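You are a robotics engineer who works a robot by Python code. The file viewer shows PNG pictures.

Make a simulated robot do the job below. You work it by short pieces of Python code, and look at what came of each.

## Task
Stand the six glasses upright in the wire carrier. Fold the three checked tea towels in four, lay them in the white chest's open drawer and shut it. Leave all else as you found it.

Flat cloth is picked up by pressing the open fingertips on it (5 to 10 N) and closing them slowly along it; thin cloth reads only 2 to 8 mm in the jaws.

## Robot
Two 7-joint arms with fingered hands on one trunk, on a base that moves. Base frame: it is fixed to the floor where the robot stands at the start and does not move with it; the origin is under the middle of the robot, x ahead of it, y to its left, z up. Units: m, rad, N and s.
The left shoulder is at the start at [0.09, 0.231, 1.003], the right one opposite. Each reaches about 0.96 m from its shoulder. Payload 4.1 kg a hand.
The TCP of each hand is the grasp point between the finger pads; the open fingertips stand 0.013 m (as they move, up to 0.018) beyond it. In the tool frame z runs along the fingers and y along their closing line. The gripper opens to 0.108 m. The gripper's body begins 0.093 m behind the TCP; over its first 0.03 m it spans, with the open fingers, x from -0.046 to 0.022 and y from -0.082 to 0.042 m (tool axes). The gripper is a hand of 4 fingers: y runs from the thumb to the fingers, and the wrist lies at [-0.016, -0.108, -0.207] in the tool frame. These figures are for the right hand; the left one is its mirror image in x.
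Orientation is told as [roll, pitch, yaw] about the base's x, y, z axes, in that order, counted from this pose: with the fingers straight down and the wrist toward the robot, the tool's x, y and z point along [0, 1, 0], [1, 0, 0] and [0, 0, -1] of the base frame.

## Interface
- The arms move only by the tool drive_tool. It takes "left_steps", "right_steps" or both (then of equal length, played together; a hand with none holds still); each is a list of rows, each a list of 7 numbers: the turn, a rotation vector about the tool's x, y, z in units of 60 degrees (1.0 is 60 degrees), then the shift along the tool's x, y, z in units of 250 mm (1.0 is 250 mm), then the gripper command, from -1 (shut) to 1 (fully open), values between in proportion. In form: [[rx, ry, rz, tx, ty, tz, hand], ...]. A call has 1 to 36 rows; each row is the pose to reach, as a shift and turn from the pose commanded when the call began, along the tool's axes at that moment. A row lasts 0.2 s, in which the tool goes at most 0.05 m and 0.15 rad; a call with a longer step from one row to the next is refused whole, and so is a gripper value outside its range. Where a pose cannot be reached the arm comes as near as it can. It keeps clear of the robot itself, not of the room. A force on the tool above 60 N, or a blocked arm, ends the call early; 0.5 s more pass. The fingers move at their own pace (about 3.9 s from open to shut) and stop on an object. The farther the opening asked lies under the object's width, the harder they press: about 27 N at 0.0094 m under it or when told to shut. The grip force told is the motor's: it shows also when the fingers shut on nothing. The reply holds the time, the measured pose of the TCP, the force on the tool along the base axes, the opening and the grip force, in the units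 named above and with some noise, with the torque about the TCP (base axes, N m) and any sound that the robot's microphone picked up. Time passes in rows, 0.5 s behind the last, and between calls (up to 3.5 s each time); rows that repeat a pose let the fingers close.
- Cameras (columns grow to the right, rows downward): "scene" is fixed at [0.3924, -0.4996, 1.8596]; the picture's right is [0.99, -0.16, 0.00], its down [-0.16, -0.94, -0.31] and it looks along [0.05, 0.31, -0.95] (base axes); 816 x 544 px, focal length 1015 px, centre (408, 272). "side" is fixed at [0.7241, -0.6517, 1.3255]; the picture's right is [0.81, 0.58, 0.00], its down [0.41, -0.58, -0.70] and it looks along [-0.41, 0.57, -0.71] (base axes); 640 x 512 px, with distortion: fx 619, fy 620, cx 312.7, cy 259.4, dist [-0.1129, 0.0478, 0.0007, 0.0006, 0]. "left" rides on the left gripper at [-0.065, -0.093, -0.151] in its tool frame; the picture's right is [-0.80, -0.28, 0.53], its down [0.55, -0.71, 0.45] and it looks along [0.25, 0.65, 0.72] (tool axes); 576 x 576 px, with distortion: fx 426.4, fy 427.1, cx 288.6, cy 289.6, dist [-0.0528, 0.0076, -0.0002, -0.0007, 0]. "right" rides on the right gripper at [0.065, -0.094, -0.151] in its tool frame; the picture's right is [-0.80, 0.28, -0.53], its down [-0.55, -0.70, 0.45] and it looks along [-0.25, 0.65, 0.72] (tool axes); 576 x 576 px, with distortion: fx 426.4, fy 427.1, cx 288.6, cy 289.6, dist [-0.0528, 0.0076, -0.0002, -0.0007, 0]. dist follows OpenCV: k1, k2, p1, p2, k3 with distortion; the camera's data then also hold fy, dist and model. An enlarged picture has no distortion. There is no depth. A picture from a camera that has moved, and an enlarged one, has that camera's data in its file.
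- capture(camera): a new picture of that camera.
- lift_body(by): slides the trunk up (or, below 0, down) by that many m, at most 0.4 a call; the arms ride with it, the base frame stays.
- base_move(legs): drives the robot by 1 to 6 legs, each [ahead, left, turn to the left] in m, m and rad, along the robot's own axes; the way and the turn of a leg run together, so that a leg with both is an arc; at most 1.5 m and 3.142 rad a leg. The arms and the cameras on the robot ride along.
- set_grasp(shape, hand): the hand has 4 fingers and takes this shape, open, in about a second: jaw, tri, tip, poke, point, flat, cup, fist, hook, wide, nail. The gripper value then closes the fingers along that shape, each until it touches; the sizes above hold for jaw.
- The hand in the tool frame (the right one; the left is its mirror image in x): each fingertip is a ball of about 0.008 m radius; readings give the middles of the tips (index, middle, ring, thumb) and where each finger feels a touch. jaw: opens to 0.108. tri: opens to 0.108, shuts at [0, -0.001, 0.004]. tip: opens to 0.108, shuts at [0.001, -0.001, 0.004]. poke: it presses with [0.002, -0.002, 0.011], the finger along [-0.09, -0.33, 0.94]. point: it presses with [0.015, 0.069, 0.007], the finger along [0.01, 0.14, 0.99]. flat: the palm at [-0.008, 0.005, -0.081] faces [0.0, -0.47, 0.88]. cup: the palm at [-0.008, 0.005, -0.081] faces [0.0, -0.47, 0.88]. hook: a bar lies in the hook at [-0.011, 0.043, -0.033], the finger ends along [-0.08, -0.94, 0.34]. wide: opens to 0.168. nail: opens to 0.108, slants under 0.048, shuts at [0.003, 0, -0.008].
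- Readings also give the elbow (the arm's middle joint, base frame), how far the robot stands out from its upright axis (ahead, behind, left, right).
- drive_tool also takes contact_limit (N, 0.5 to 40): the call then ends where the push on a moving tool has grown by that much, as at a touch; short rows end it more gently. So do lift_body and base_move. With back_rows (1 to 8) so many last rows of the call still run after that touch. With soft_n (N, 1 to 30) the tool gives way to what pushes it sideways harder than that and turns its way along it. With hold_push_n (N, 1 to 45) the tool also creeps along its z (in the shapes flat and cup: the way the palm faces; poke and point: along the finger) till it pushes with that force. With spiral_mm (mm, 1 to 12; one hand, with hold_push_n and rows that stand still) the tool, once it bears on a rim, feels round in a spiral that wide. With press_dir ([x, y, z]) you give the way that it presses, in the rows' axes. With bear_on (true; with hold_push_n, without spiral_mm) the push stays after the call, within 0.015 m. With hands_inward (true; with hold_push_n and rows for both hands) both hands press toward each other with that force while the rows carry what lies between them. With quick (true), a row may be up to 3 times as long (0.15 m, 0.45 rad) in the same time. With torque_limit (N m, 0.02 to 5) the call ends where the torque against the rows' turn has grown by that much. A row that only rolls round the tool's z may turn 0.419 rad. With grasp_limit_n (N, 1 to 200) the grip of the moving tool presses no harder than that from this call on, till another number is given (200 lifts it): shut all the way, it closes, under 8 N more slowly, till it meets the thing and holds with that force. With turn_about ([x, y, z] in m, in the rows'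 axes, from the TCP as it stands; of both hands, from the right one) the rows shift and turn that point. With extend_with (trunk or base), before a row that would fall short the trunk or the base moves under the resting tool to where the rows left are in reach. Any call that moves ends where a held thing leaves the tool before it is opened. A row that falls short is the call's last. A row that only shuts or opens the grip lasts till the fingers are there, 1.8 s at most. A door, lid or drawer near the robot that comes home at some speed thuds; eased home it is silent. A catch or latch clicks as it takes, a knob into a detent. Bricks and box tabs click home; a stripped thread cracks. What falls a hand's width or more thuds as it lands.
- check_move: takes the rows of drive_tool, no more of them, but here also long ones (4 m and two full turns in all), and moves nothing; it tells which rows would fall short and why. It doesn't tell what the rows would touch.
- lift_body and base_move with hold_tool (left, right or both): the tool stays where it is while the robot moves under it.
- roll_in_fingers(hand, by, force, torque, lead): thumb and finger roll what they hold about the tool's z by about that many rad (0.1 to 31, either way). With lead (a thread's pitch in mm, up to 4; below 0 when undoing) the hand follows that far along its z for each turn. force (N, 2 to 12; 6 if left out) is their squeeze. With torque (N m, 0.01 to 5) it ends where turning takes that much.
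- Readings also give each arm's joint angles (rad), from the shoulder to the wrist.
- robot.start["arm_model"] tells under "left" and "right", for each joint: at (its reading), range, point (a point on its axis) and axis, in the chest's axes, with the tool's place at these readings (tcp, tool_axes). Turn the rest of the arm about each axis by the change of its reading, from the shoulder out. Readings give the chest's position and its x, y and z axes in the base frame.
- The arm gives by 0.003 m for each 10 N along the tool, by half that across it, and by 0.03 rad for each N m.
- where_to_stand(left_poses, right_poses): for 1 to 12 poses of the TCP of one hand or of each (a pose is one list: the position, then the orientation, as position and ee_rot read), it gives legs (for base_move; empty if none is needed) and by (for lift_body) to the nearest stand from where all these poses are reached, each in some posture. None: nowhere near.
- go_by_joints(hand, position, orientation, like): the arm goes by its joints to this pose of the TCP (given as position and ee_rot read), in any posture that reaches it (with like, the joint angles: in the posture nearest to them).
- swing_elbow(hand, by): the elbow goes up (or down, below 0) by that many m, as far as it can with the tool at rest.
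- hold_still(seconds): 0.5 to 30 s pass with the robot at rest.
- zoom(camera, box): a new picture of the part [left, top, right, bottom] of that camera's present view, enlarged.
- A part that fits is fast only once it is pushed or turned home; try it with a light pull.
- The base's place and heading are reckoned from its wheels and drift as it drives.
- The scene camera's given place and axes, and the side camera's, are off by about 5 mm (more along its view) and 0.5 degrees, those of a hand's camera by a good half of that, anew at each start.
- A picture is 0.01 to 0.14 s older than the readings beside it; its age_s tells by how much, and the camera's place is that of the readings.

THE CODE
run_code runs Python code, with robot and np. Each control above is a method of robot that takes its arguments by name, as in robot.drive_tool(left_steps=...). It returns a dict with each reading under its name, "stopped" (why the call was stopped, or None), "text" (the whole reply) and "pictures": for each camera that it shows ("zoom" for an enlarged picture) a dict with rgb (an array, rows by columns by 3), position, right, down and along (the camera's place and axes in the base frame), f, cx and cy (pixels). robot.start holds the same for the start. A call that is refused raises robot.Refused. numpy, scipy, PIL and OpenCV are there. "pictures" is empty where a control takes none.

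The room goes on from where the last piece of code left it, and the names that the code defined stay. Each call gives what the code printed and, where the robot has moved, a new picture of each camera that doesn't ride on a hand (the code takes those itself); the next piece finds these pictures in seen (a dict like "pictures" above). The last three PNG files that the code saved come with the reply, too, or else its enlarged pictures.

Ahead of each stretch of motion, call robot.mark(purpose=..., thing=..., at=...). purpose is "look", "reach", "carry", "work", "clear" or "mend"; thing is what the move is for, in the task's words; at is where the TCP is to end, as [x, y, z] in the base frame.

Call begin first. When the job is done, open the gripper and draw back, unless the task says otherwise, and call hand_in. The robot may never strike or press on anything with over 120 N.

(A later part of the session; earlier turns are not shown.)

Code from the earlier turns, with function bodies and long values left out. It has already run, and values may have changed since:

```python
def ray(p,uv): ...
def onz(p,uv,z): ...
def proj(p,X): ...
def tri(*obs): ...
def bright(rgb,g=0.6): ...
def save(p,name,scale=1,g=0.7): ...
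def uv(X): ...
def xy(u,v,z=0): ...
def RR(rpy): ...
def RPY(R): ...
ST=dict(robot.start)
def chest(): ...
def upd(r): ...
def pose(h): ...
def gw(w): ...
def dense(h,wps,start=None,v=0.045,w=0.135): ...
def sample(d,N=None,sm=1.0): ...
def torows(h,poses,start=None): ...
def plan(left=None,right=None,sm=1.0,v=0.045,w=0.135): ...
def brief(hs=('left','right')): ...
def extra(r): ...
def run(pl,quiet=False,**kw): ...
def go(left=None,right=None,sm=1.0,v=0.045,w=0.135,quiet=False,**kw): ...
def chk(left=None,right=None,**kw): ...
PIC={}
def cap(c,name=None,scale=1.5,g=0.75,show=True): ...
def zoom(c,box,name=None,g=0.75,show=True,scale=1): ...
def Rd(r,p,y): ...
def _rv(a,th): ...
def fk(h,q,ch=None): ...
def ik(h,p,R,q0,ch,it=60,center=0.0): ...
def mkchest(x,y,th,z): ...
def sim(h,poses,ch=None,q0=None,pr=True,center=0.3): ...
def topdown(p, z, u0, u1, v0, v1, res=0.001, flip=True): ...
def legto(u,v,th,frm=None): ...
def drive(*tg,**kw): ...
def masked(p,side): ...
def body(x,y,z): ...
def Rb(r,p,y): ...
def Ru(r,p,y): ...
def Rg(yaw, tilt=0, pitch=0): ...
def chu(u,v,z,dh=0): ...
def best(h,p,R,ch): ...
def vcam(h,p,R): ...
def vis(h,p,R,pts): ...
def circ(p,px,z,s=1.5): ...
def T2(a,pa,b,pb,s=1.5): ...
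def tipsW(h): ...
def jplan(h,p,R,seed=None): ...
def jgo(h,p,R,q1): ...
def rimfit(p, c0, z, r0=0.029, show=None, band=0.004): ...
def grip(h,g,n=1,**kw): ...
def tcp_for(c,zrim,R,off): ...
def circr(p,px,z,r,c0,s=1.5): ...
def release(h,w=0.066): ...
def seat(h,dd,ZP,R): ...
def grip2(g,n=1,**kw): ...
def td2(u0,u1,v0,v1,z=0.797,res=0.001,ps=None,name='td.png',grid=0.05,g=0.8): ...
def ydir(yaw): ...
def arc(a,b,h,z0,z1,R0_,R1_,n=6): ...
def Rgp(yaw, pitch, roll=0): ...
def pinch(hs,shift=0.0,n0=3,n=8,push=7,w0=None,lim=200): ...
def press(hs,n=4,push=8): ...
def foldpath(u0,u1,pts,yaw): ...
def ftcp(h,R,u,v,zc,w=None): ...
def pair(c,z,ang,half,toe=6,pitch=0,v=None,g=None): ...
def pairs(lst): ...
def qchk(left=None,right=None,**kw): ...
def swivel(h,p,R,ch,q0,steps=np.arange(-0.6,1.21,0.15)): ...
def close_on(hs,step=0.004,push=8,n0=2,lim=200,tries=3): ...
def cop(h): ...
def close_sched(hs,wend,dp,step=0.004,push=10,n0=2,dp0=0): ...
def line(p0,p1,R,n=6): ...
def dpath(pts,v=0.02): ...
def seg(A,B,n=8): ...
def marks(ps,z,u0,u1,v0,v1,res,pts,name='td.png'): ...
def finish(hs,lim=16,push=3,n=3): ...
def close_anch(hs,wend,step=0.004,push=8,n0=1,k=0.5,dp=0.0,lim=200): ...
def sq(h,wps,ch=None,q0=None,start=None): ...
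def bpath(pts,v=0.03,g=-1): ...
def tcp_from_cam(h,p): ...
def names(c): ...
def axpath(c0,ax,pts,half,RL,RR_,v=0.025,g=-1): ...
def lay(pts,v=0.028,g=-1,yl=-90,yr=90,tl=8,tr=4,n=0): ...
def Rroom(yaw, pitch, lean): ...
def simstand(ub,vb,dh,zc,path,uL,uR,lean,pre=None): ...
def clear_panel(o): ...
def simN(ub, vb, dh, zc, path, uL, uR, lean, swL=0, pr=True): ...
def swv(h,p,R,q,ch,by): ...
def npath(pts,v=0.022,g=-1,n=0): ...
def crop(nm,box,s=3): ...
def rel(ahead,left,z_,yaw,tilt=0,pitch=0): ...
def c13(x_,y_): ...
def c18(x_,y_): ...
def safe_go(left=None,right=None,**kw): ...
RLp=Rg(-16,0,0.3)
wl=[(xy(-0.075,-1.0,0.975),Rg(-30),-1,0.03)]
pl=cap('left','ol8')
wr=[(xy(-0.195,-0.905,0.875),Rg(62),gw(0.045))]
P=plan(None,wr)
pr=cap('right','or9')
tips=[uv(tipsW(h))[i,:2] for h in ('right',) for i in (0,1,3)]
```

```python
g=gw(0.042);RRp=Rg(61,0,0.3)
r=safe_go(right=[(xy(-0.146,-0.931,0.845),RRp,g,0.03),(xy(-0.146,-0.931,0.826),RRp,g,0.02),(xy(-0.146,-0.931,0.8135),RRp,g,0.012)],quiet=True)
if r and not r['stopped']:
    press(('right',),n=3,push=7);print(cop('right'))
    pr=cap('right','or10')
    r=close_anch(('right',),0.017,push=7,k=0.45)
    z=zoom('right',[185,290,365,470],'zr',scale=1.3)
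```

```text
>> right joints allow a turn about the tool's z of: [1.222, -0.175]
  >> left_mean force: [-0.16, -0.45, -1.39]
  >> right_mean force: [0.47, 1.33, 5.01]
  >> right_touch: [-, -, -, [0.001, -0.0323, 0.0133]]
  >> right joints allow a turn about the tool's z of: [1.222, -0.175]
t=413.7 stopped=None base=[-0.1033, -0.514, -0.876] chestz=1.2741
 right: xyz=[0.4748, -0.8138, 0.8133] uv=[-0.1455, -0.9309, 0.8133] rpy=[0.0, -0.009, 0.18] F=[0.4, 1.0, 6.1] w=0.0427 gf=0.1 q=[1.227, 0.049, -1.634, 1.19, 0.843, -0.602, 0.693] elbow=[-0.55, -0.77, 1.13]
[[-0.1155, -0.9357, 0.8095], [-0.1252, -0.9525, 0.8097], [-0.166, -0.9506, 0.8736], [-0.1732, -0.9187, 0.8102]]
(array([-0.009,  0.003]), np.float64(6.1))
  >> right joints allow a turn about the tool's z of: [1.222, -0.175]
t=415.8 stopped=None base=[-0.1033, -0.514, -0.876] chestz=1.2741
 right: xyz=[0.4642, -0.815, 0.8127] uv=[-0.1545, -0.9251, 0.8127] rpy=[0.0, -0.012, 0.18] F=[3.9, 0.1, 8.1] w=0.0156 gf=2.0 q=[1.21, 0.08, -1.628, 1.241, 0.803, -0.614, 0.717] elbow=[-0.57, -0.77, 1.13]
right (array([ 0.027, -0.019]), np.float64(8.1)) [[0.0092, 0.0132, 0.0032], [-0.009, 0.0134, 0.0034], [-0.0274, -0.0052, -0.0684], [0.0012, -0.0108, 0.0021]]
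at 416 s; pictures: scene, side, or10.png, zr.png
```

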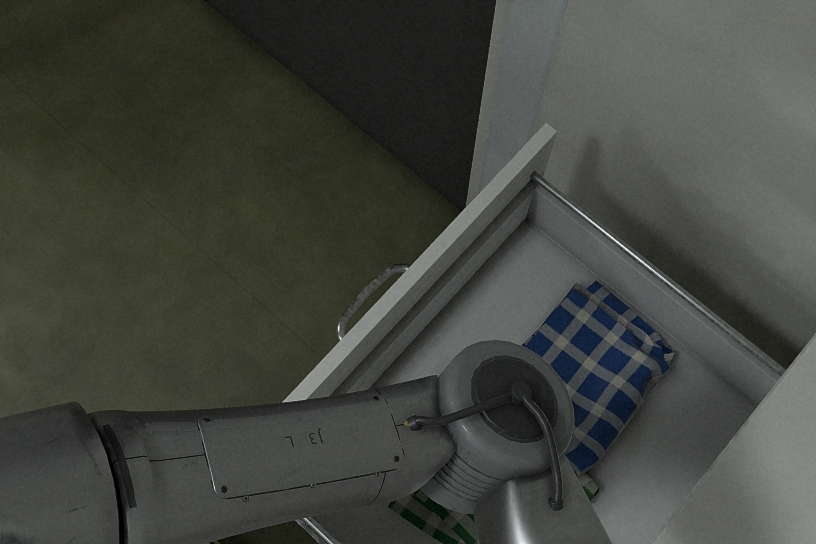

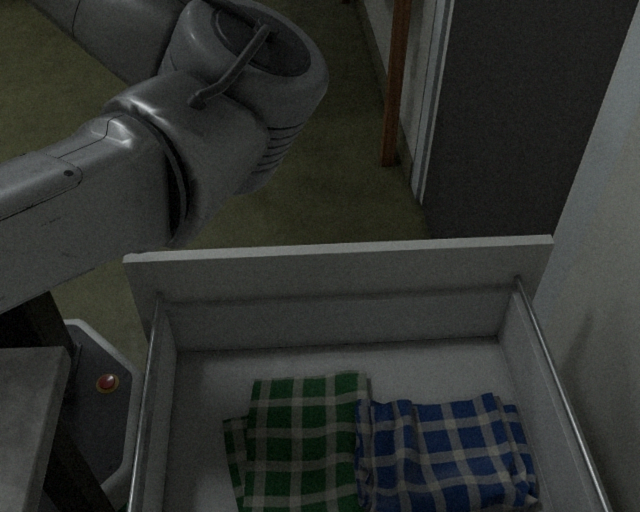

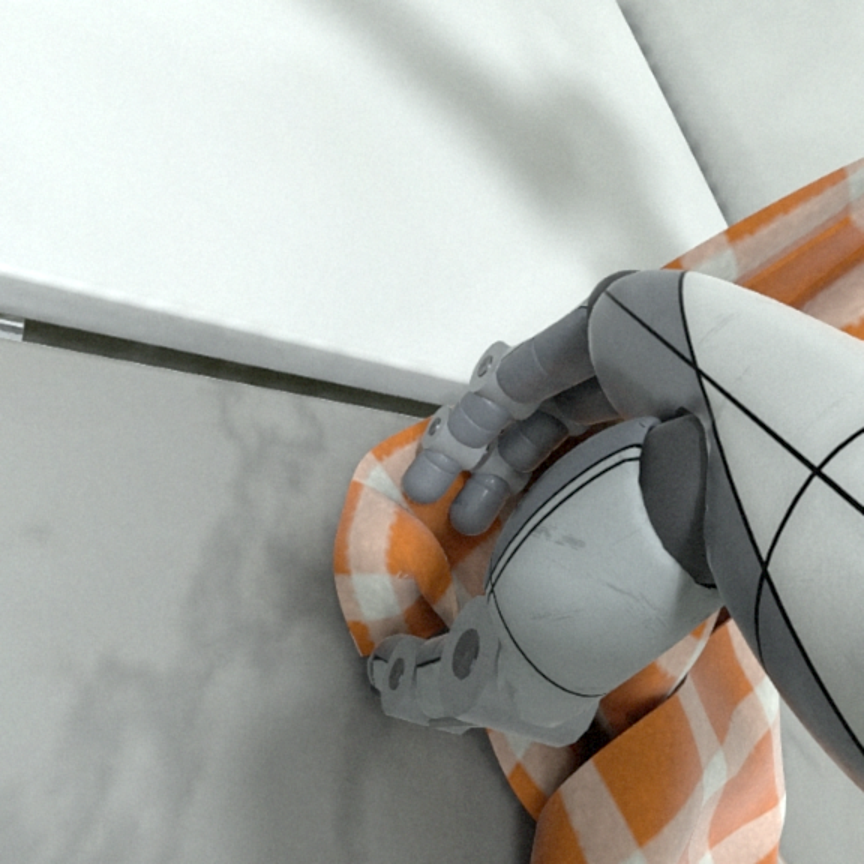

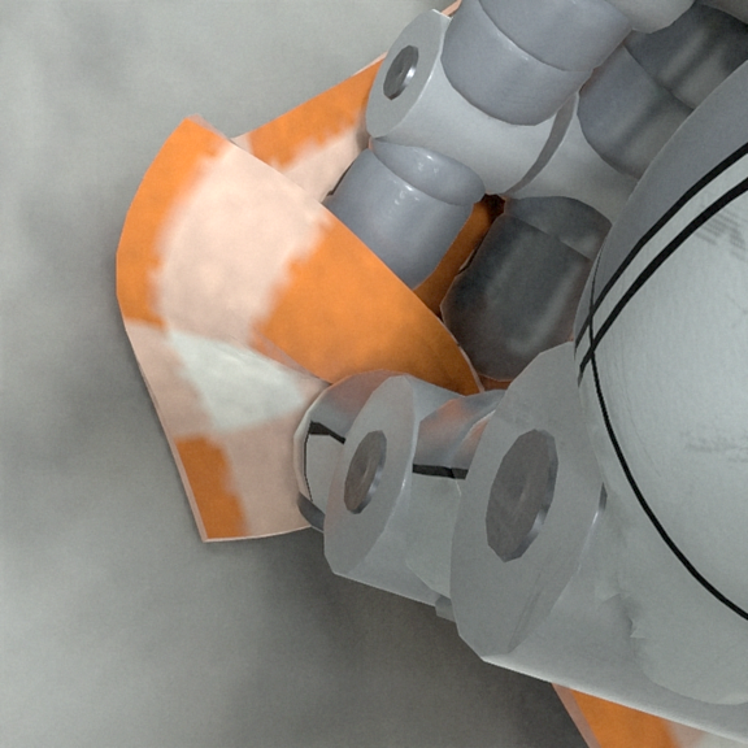

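```python
r=finish(('right',),lim=14,push=3,n=3)
bu,bv=uv([*ST['robot x, y, heading'][:2],0])[:2];print(bu,bv)
def opair(c,z_,ang,half=0.114,tl=10,tr=0,pl_=0,dyR=0):
    x_=ydir(ang+90);c=np.array(c,float)
    return (xy(*(c+half*x_),z_),Rg(ang,tl,pl_)),(xy(*(c-half*x_),z_),Rg(ang+90+dyR,tr,0))
print(ydir(-90),ydir(0))
for ang,cv,dyR in [(-90,-0.985,15),(-75,-0.985,10),(-60,-0.975,0)]:
    ax=ydir(ang);c0=np.array([-0.22,cv])-ax*0.0
    seq=[opair((-0.17,-0.985),1.02,-45,0.10,4),opair(c0,1.27,ang,dyR=dyR),opair(c0+ax*0.0,1.19,ang,dyR=dyR),opair(c0+ax*0.28,0.99,ang,dyR=dyR),opair(c0+ax*0.09,0.83,ang,dyR=dyR)]
    print(ang)
    for i,h in enumerate(('left','right')):
        o=sim(h,sample(dense(h,[s_[i] for s_ in seq]),None,0.01),center=0)
        print('    ',[round(x_[2],2) for x_ in o[::2]])
```

```text
>> left_mean force: [-0.06, -0.57, -1.31]
  >> right_mean force: [2.78, -0.06, 3.51]
  >> right joints allow a turn about the tool's z of: [1.222, -0.175]
t=417.3 stopped=None base=[-0.1033, -0.514, -0.876] chestz=1.2741
 right: xyz=[0.4633, -0.8158, 0.8128] uv=[-0.1557, -0.9252, 0.8128] rpy=[0.0, -0.009, 0.18] F=[3.1, -1.3, 4.3] w=0.0084 gf=14.3 q=[1.211, 0.082, -1.628, 1.246, 0.805, -0.62, 0.717] elbow=[-0.57, -0.77, 1.13]
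[[0.0085, 0.0101, 0.0032], [-0.0102, 0.0081, 0.0017], [-0.0275, -0.0043, -0.0705], [0.0021, -0.0037, 0.0012]]
-0.40459986979289564 -0.33341540960725247
[-1. -0.] [ 0. -1.]
-90
left maxerr 0.0000 minmargin 0.36 endmargin 0.76 q [ 1.    0.36 -0.78  0.9   1.44 -1.09 -1.23] elbow uv [-0.1  -0.76  1.1 ] max u elbow 0.11
     [np.float64(0.75), np.float64(0.74), np.float64(0.61), np.float64(0.46), np.float64(0.36), np.float64(0.47), np.float64(0.57), np.float64(0.67), np.float64(0.69), np.float64(0.61), np.float64(0.7), np.float64(0.75)]
right maxerr 0.0000 minmargin 0.14 endmargin 0.68 q [ 1.05  0.37 -1.63  1.82  0.31 -1.33  1.68] elbow uv [-0.69 -0.76  1.1 ] max u elbow -0.59
     [np.float64(0.57), np.float64(0.71), np.float64(0.66), np.float64(0.58), np.float64(0.49), np.float64(0.34), np.float64(0.39), np.float64(0.35), np.float64(0.22), np.float64(0.15), np.float64(0.18), np.float64(0.35), np.float64(0.56)]
-75
left maxerr 0.0000 minmargin 0.43 endmargin 0.81 q [ 0.95  0.41 -0.78  0.98  1.31 -0.98 -0.95] elbow uv [-0.08 -0.75  1.09] max u elbow 0.11
     [np.float64(0.75), np.float64(0.73), np.float64(0.61), np.float64(0.49), np.float64(0.48), np.float64(0.58), np.float64(0.69), np.float64(0.8), np.float64(0.57), np.float64(0.63), np.float64(0.74), np.float64(0.81)]
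right maxerr 0.0000 minmargin 0.31 endmargin 0.70 q [ 0.98  0.46 -1.53  1.81  0.32 -1.16  1.4 ] elbow uv [-0.73 -0.75  1.09] max u elbow -0.59
     [np.float64(0.57), np.float64(0.71), np.float64(0.66), np.float64(0.56), np.float64(0.53), np.float64(0.47), np.float64(0.46), np.float64(0.36), np.float64(0.31), np.float64(0.32), np.float64(0.38), np.float64(0.47), np.float64(0.61)]
-60
left maxerr 0.0002 minmargin 0.32 endmargin 0.76 q [ 0.8   0.36 -0.51  1.1   0.92 -1.05 -0.69] elbow uv [-0.08 -0.71  1.04] max u elbow 0.11
     [np.float64(0.75), np.float64(0.73), np.float64(0.62), np.float64(0.51), np.float64(0.53), np.float64(0.63), np.float64(0.73), np.float64(0.84), np.float64(0.32), np.float64(0.58), np.float64(0.68), np.float64(0.76)]
right maxerr 0.0000 minmargin 0.39 endmargin 0.74 q [ 0.96  0.51 -1.47  1.78  0.37 -1.05  1.24] elbow uv [-0.75 -0.74  1.09] max u elbow -0.59
     [np.float64(0.57), np.float64(0.71), np.float64(0.66), np.float64(0.54), np.float64(0.49), np.float64(0.49), np.float64(0.42), np.float64(0.39), np.float64(0.43), np.float64(0.52), np.float64(0.6), np.float64(0.61), np.float64(0.68)]
at 417 s; pictures: scene, side
```

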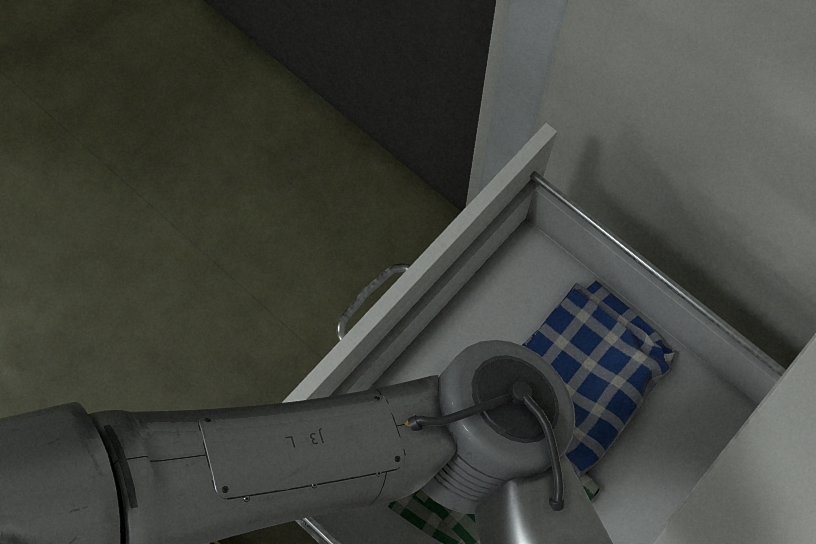

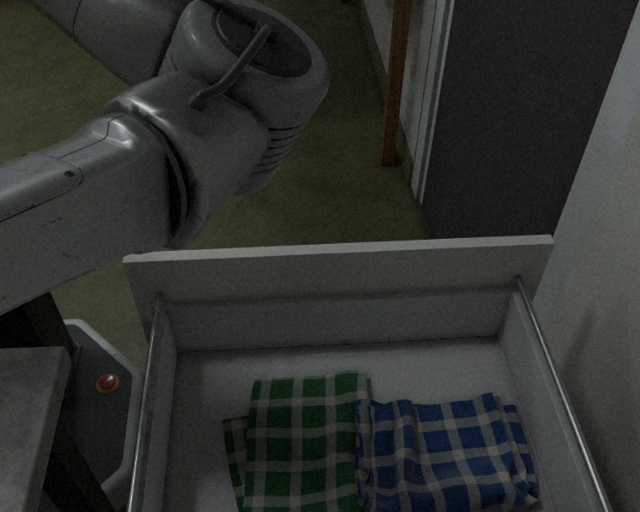

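```python
robot.mark(purpose='work',thing='orange checked tea towel',at=list(map(float,xy(-0.19,-1.085,1.27))))
ANGO=-75;c0=np.array([-0.22,-0.975]);axO=ydir(ANGO)
s1=opair((-0.17,-0.975),1.02,-45,0.10,4);s2=opair((-0.21,-0.975),1.15,-65,0.108,8,dyR=5);s3=opair(c0,1.27,ANGO,0.113,dyR=10)
pL=pose('left')[0]
wl=[(pL,None,-1,None,2),(xy(-0.082,-1.02,0.985),Rg(-36,2),-1,None,4),s1[0]+(-1,None,4),s2[0]+(-1,None,4),s3[0]+(-1,None,4)]
wr=[(xy(-0.157,-0.924,0.83),RRp,-1,None,2),(xy(-0.2,-0.91,0.92),Rg(54),-1,None,4),s1[1]+(-1,None,4),s2[1]+(-1,None,4),s3[1]+(-1,None,4)]
r=safe_go(left=wl,right=wr)
print(ST['left_fingertips'],ST['right_fingertips'])
pl=cap('left','ol11');pr=cap('right','or11')
```

```text
>> left joints allow a turn about the tool's z of: [0.873, -1.222]
  >> right joints allow a turn about the tool's z of: [1.571, -2.618]
t=422.3 stopped=None base=[-0.1033, -0.514, -0.876] chestz=1.2748
 left: xyz=[0.5376, -0.962, 1.2701] uv=[-0.1904, -1.0855, 1.2701] rpy=[0.171, 0.002, -2.194] F=[0.7, -0.2, -0.7] w=0.0072 gf=14.7 q=[1.349, 0.81, -0.513, 1.356, 1.574, -1.597, -0.579] elbow=[0.01, -0.76, 1.3]
 right: xyz=[0.354, -0.8283, 1.2691] uv=[-0.2484, -0.8659, 1.2691] rpy=[0.0, 0.007, -0.448] F=[0.4, -0.9, -0.3] w=0.0036 gf=14.2 q=[1.778, 0.48, -1.093, 1.972, 1.243, -1.583, 1.435] elbow=[-0.64, -0.8, 1.4]
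[[-0.0085, 0.0098, 0.0042], [0.0093, 0.008, 0.0021], [0.0265, -0.0046, -0.0704], [-0.0022, -0.0048, 0.0014]] [[0.0085, 0.0092, 0.0035], [-0.0104, 0.0072, 0.0035], [-0.0275, -0.0043, -0.0705], [0.0016, -0.004, 0.0012]]
at 424 s; pictures: scene, side, ol11.png, or11.png
```

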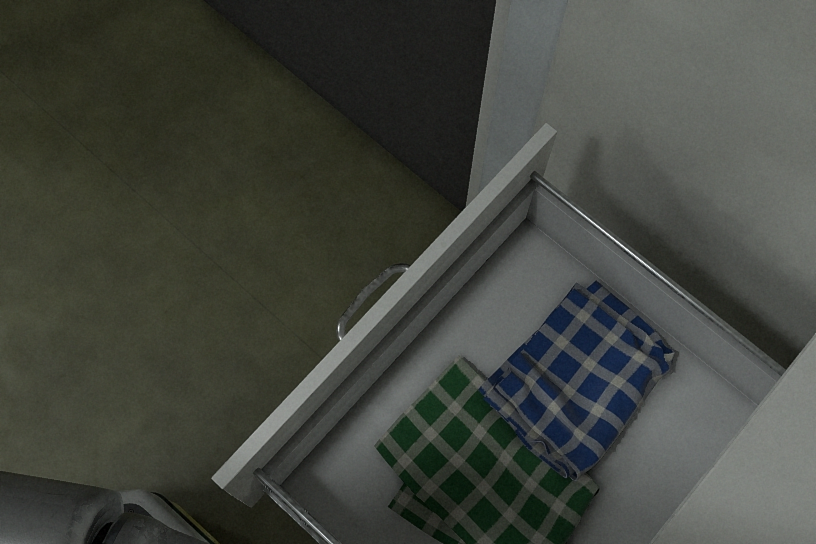

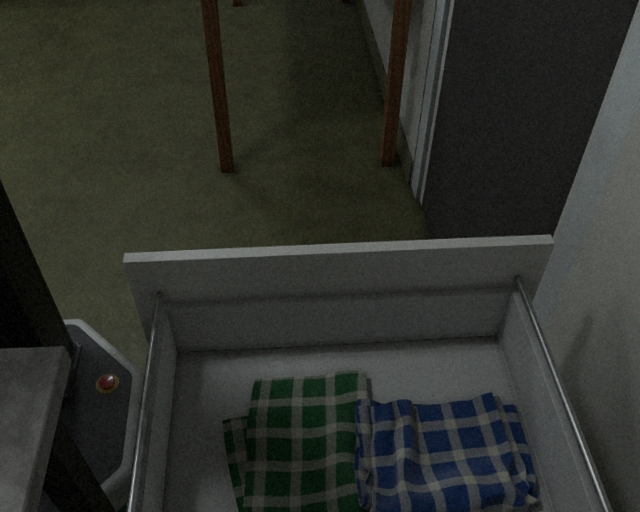

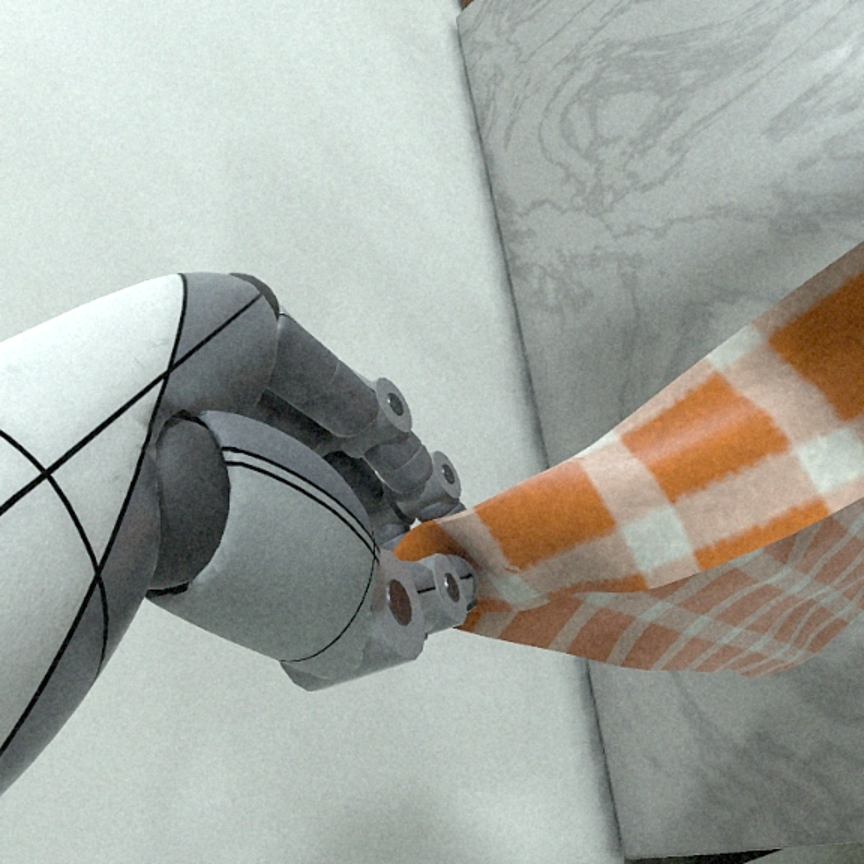

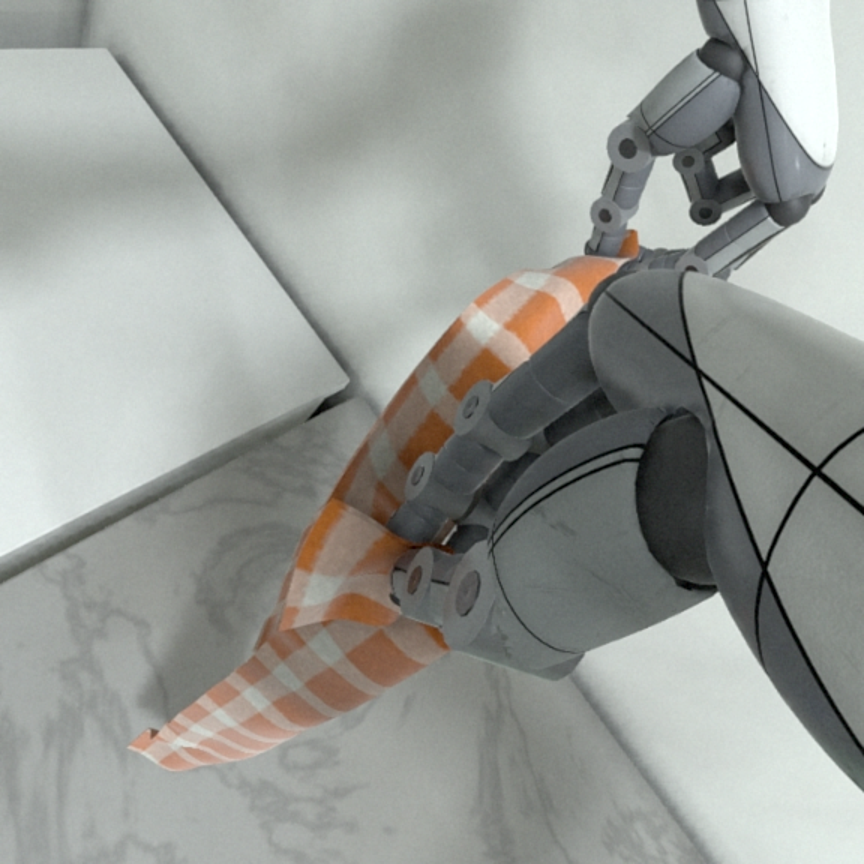

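```python
import inspect
brief()
cap('left','l0');cap('right','r0');cap('side','s0')
```

```text
t=422.3 stopped=None base=[-0.1033, -0.514, -0.876] chestz=1.2748
 left: xyz=[0.5376, -0.962, 1.2701] uv=[-0.1904, -1.0855, 1.2701] rpy=[0.171, 0.002, -2.194] F=[0.7, -0.2, -0.7] w=0.0072 gf=14.7 q=[1.349, 0.81, -0.513, 1.356, 1.574, -1.597, -0.579] elbow=[0.01, -0.76, 1.3]
 right: xyz=[0.354, -0.8283, 1.2691] uv=[-0.2484, -0.8659, 1.2691] rpy=[0.0, 0.007, -0.448] F=[0.4, -0.9, -0.3] w=0.0036 gf=14.2 q=[1.778, 0.48, -1.093, 1.972, 1.243, -1.583, 1.435] elbow=[-0.64, -0.8, 1.4]
at 427 s; pictures: l0.png, r0.png, s0.png
```

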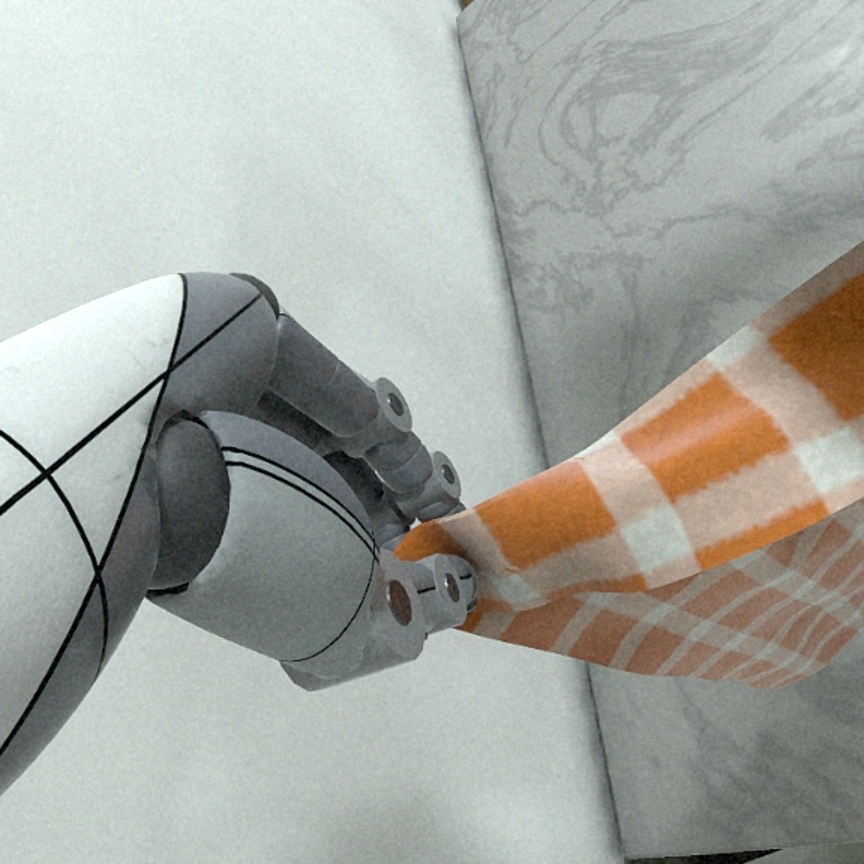

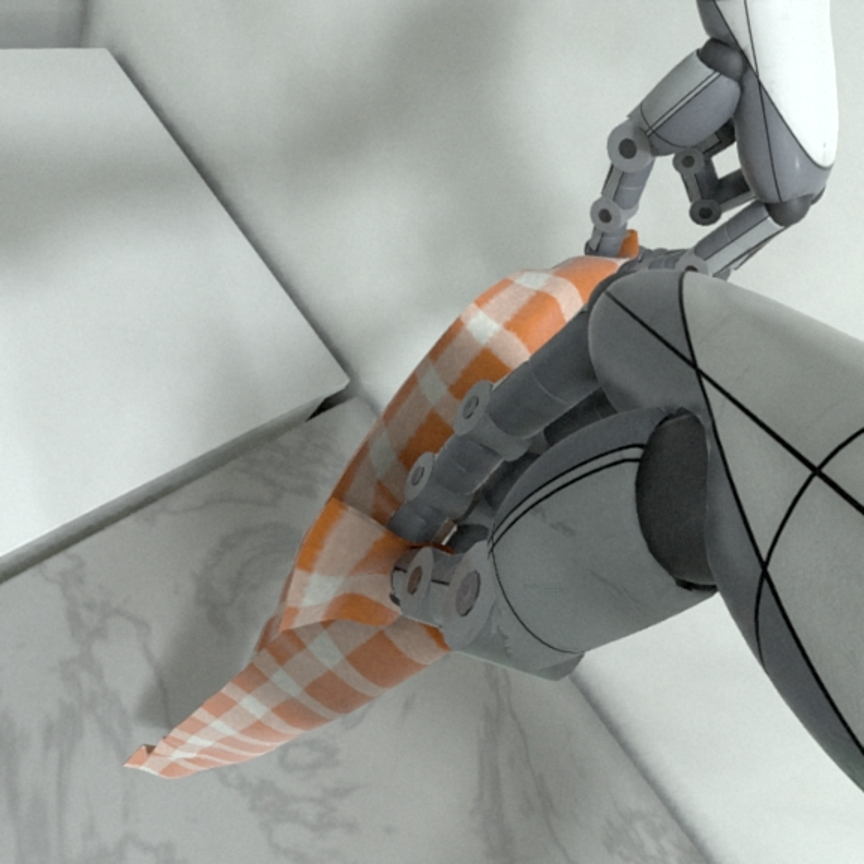

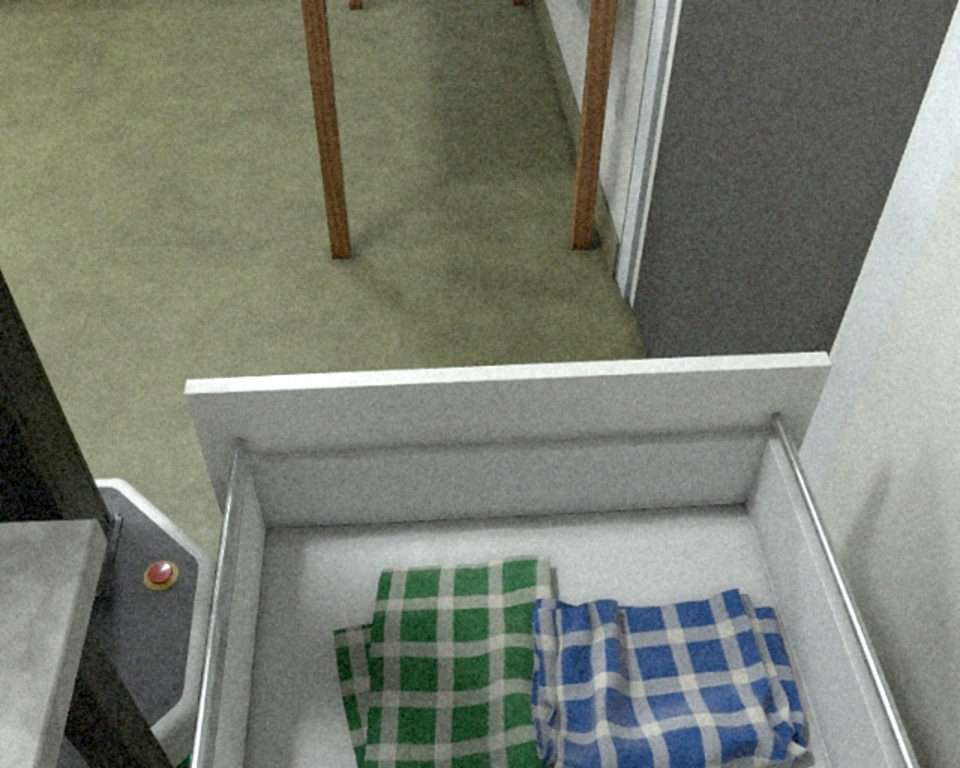

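```python
c0=np.array([-0.22,-0.975]);axO=ydir(-75);print(axO)
pts=[(0.012,1.235,0.119),(0.07,1.195,0.120),(0.16,1.12,0.120),(0.28,1.0,0.120)]
Lw=[];Rw=[]
for s_,z_,hf in pts:
    a,b=opair(c0+s_*axO,z_,-75,half=hf,dyR=10)
    Lw.append((*a,-1,0.025));Rw.append((*b,-1,0.025))
print(qchk(left=Lw,right=Rw))
P=plan(Lw,Rw)
for h in P: sim(h,P[h],center=0)
robot.mark(purpose='work',thing='orange checked tea towel',at=Lw[-1][0].tolist())
r=safe_go(left=Lw,right=Rw)
cap('left','l1');cap('right','r1')
td2(-0.65,-0.05,-1.25,-0.65,z=0.803,res=0.001,ps=[PIC['l1'],PIC['r1']])
```

```text
[-0.9659 -0.2588]
(True, '')
left maxerr 0.0000 minmargin 0.43 endmargin 0.53 q [ 1.36  0.13 -0.79  0.65  1.31 -1.06 -0.78] elbow uv [-0.23 -0.8   1.21] max u elbow 0.01
right maxerr 0.0000 minmargin 0.24 endmargin 0.30 q [ 1.09  1.03 -1.31  2.21  0.7  -1.1   1.17] elbow uv [-0.9  -0.71  1.23] max u elbow -0.65
  >> left joints allow a turn about the tool's z of: [0.0, -1.396]
  >> right joints allow a turn about the tool's z of: [1.745, -2.967]
t=431.5 stopped=None base=[-0.1033, -0.514, -0.876] chestz=1.2742
 left: xyz=[0.3761, -1.195, 1.0004] uv=[-0.4627, -1.1642, 1.0004] rpy=[0.176, 0.0, -2.203] F=[-0.5, 0.3, -0.4] w=0.0072 gf=14.5 q=[1.353, 0.145, -0.785, 0.688, 1.3, -1.07, -0.766] elbow=[-0.23, -0.79, 1.21]
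 right: xyz=[0.1832, -1.0523, 1.0002] uv=[-0.5222, -0.9318, 1.0002] rpy=[-0.002, -0.004, -0.457] F=[1.0, 0.1, -0.9] w=0.0036 gf=14.0 q=[1.103, 1.026, -1.316, 2.222, 0.689, -1.124, 1.189] elbow=[-0.9, -0.71, 1.23]
at 432 s; pictures: scene, side, l1.png, r1.png, td.png
```

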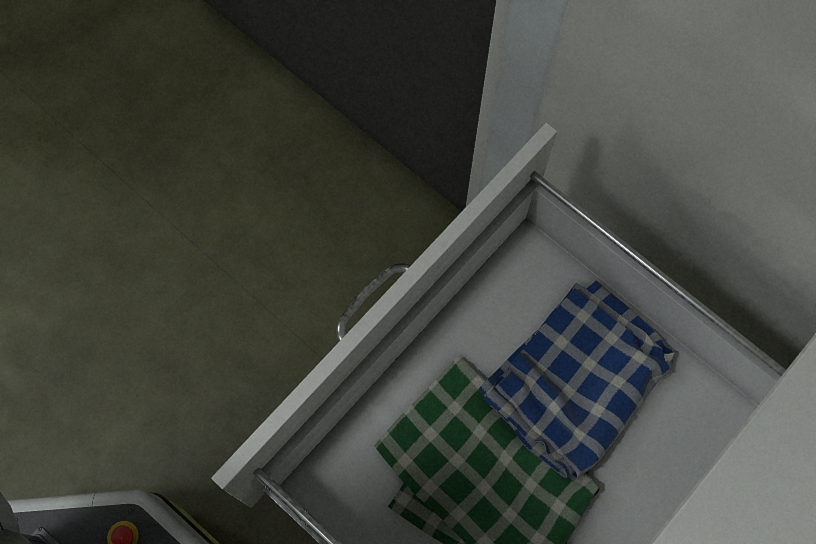

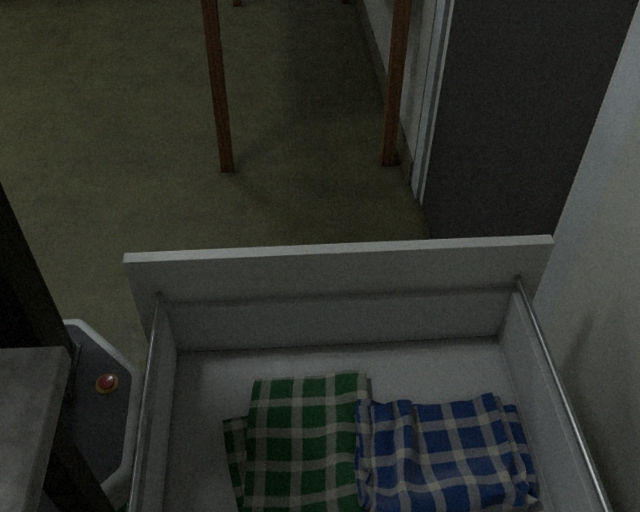

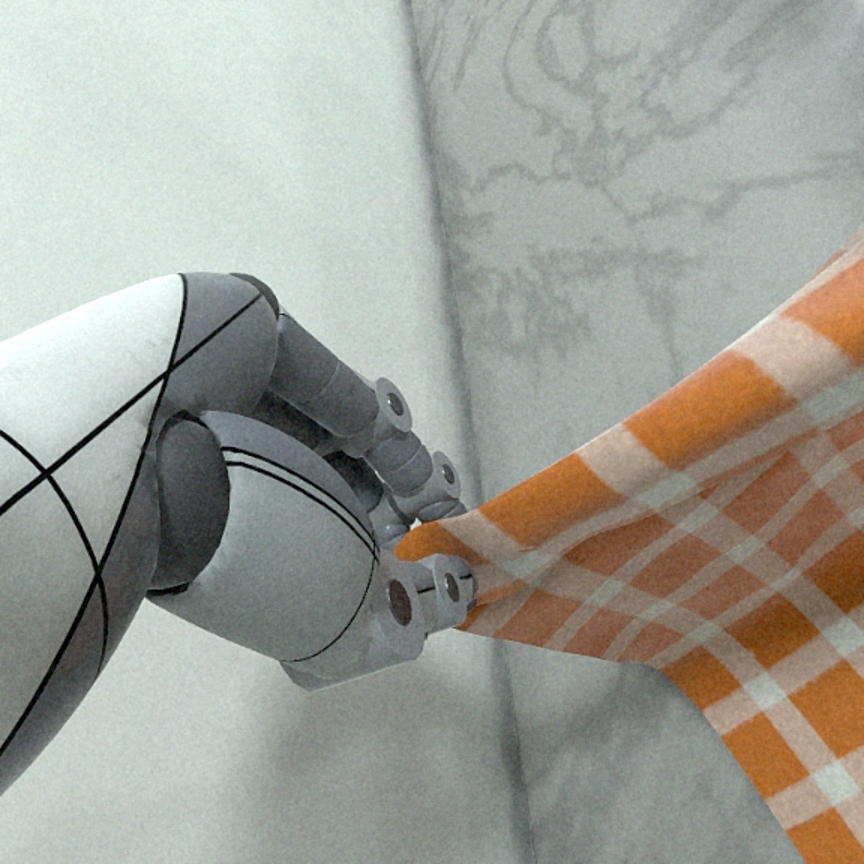

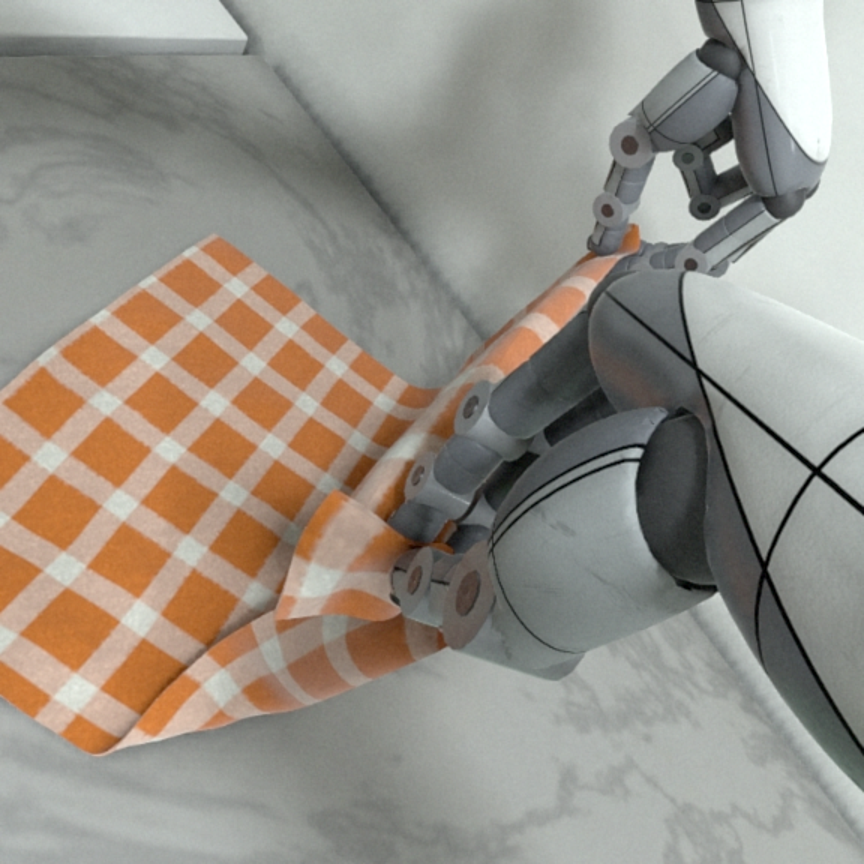

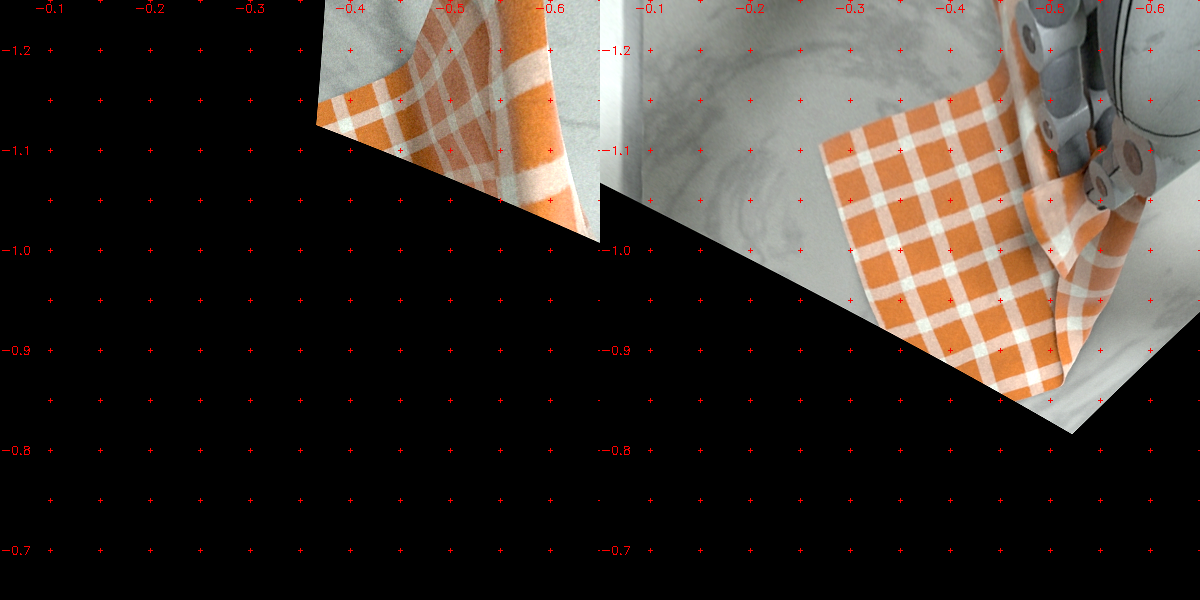

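```python
FO=np.array([-0.27,-1.107]);aO=ydir(-70);nO=np.array([aO[1],-aO[0]]);nO=nO if nO[1]>0 else -nO;print(aO,nO)
def an(a,n,z): return xy(*(FO+a*aO+n*nO),z)
def toan(X):
    q=uv(X);d=q[...,:2]-FO;return np.stack([d@aO,d@nO,q[...,2]],-1)
print(toan(pose('left')[0]),toan(pose('right')[0]))
def ret(pts,v=0.022,g=-1):
    L=[(an(a,0.016+dn,z_),Rg(yl,10,pL),g,v) for a,dn,z_,yl,pL,pR,da,dz in pts]
    R=[(an(a+da,0.256+dn,z_+dz),Rg(yl+97,0,pR),g,v) for a,dn,z_,yl,pL,pR,da,dz in pts]
    return dict(left=L,right=R)
pts=[(0.185,0.0,0.985,-74,-2,-2,-0.02,0),(0.14,0.008,0.955,-72,-10,-8,-0.015,0),(0.095,0.016,0.92,-70,-18,-14,-0.012,0),(0.055,0.022,0.885,-70,-25,-20,-0.01,0)]
fin=[(0.035,0.015,0.855,-70,-30,-22,-0.01,0),(0.03,0.0,0.826,-70,-30,-22,-0.01,0)]
W=ret(pts+fin);P=plan(**W)
for h in P: sim(h,P[h],center=0)
print(qchk(**W))
```

```text
[-0.9397 -0.342 ] [-0.342   0.9397]
[0.2007 0.0122 1.0004] [0.1771 0.2509 1.0002]
left maxerr 0.0000 minmargin 0.55 endmargin 0.60 q [ 1.14  0.2  -1.08  0.74  1.02 -1.19 -0.51] elbow uv [-0.18 -0.78  1.13] max u elbow -0.15
right maxerr 0.0000 minmargin 0.30 endmargin 0.73 q [ 1.1   0.48 -1.51  1.78  0.86 -1.23  1.18] elbow uv [-0.72 -0.77  1.13] max u elbow -0.72
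(True, '')
at 432 s; pictures: scene, side
```

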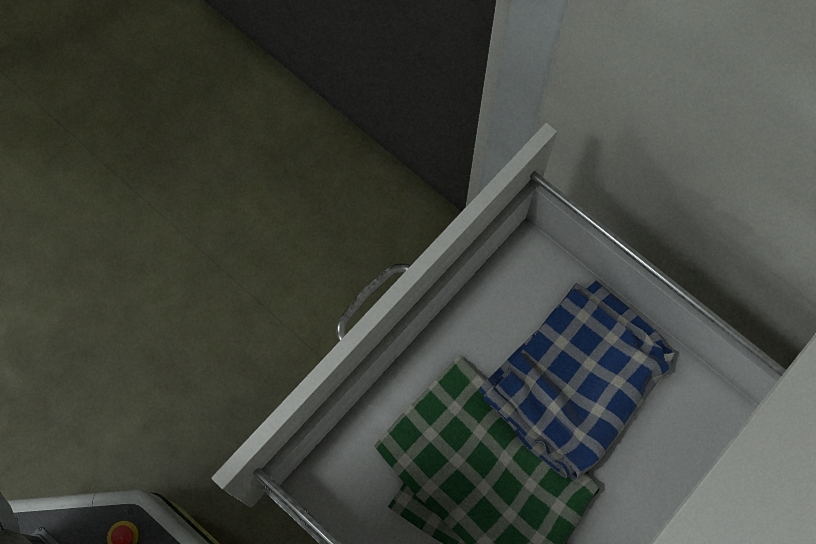

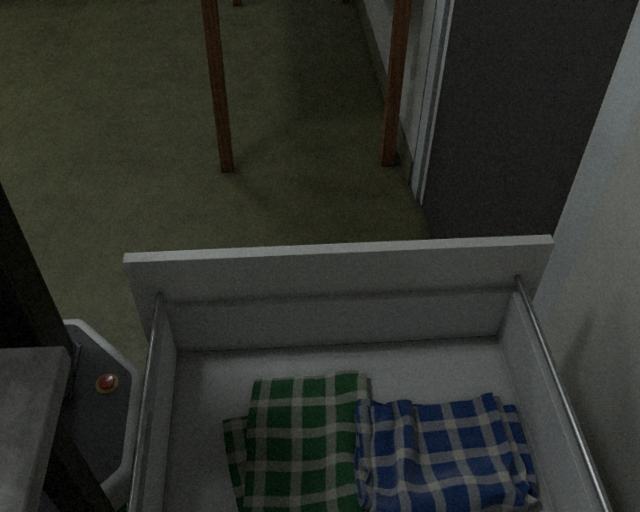

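```python
W=ret(pts)
robot.mark(purpose='work',thing='orange checked tea towel',at=W['left'][-1][0].tolist())
r=safe_go(**W)
cap('left','l2');cap('right','r2')
td2(-0.6,-0.15,-1.25,-0.75,z=0.803,res=0.0008,ps=[PIC['l2'],PIC['r2']])
```

```text
>> left joints allow a turn about the tool's z of: [0.349, -0.873]
  >> right joints allow a turn about the tool's z of: [1.222, -1.571]
t=434.5 stopped=None base=[-0.1033, -0.514, -0.876] chestz=1.2741
 left: xyz=[0.427, -1.0547, 0.8848] uv=[-0.3347, -1.0875, 0.8848] rpy=[0.19, 0.428, -2.03] F=[-1.9, 1.1, 1.5] w=0.0072 gf=14.9 q=[1.119, 0.325, -1.018, 1.098, 1.007, -1.293, -0.347] elbow=[-0.14, -0.77, 1.14]
 right: xyz=[0.2287, -0.9235, 0.8852] uv=[-0.4056, -0.8606, 0.8852] rpy=[-0.002, 0.347, -0.419] F=[0.8, -0.8, 0.6] w=0.0036 gf=13.8 q=[1.138, 0.614, -1.463, 2.002, 0.873, -1.307, 1.239] elbow=[-0.77, -0.77, 1.17]
at 435 s; pictures: scene, side, l2.png, r2.png, td.png
```

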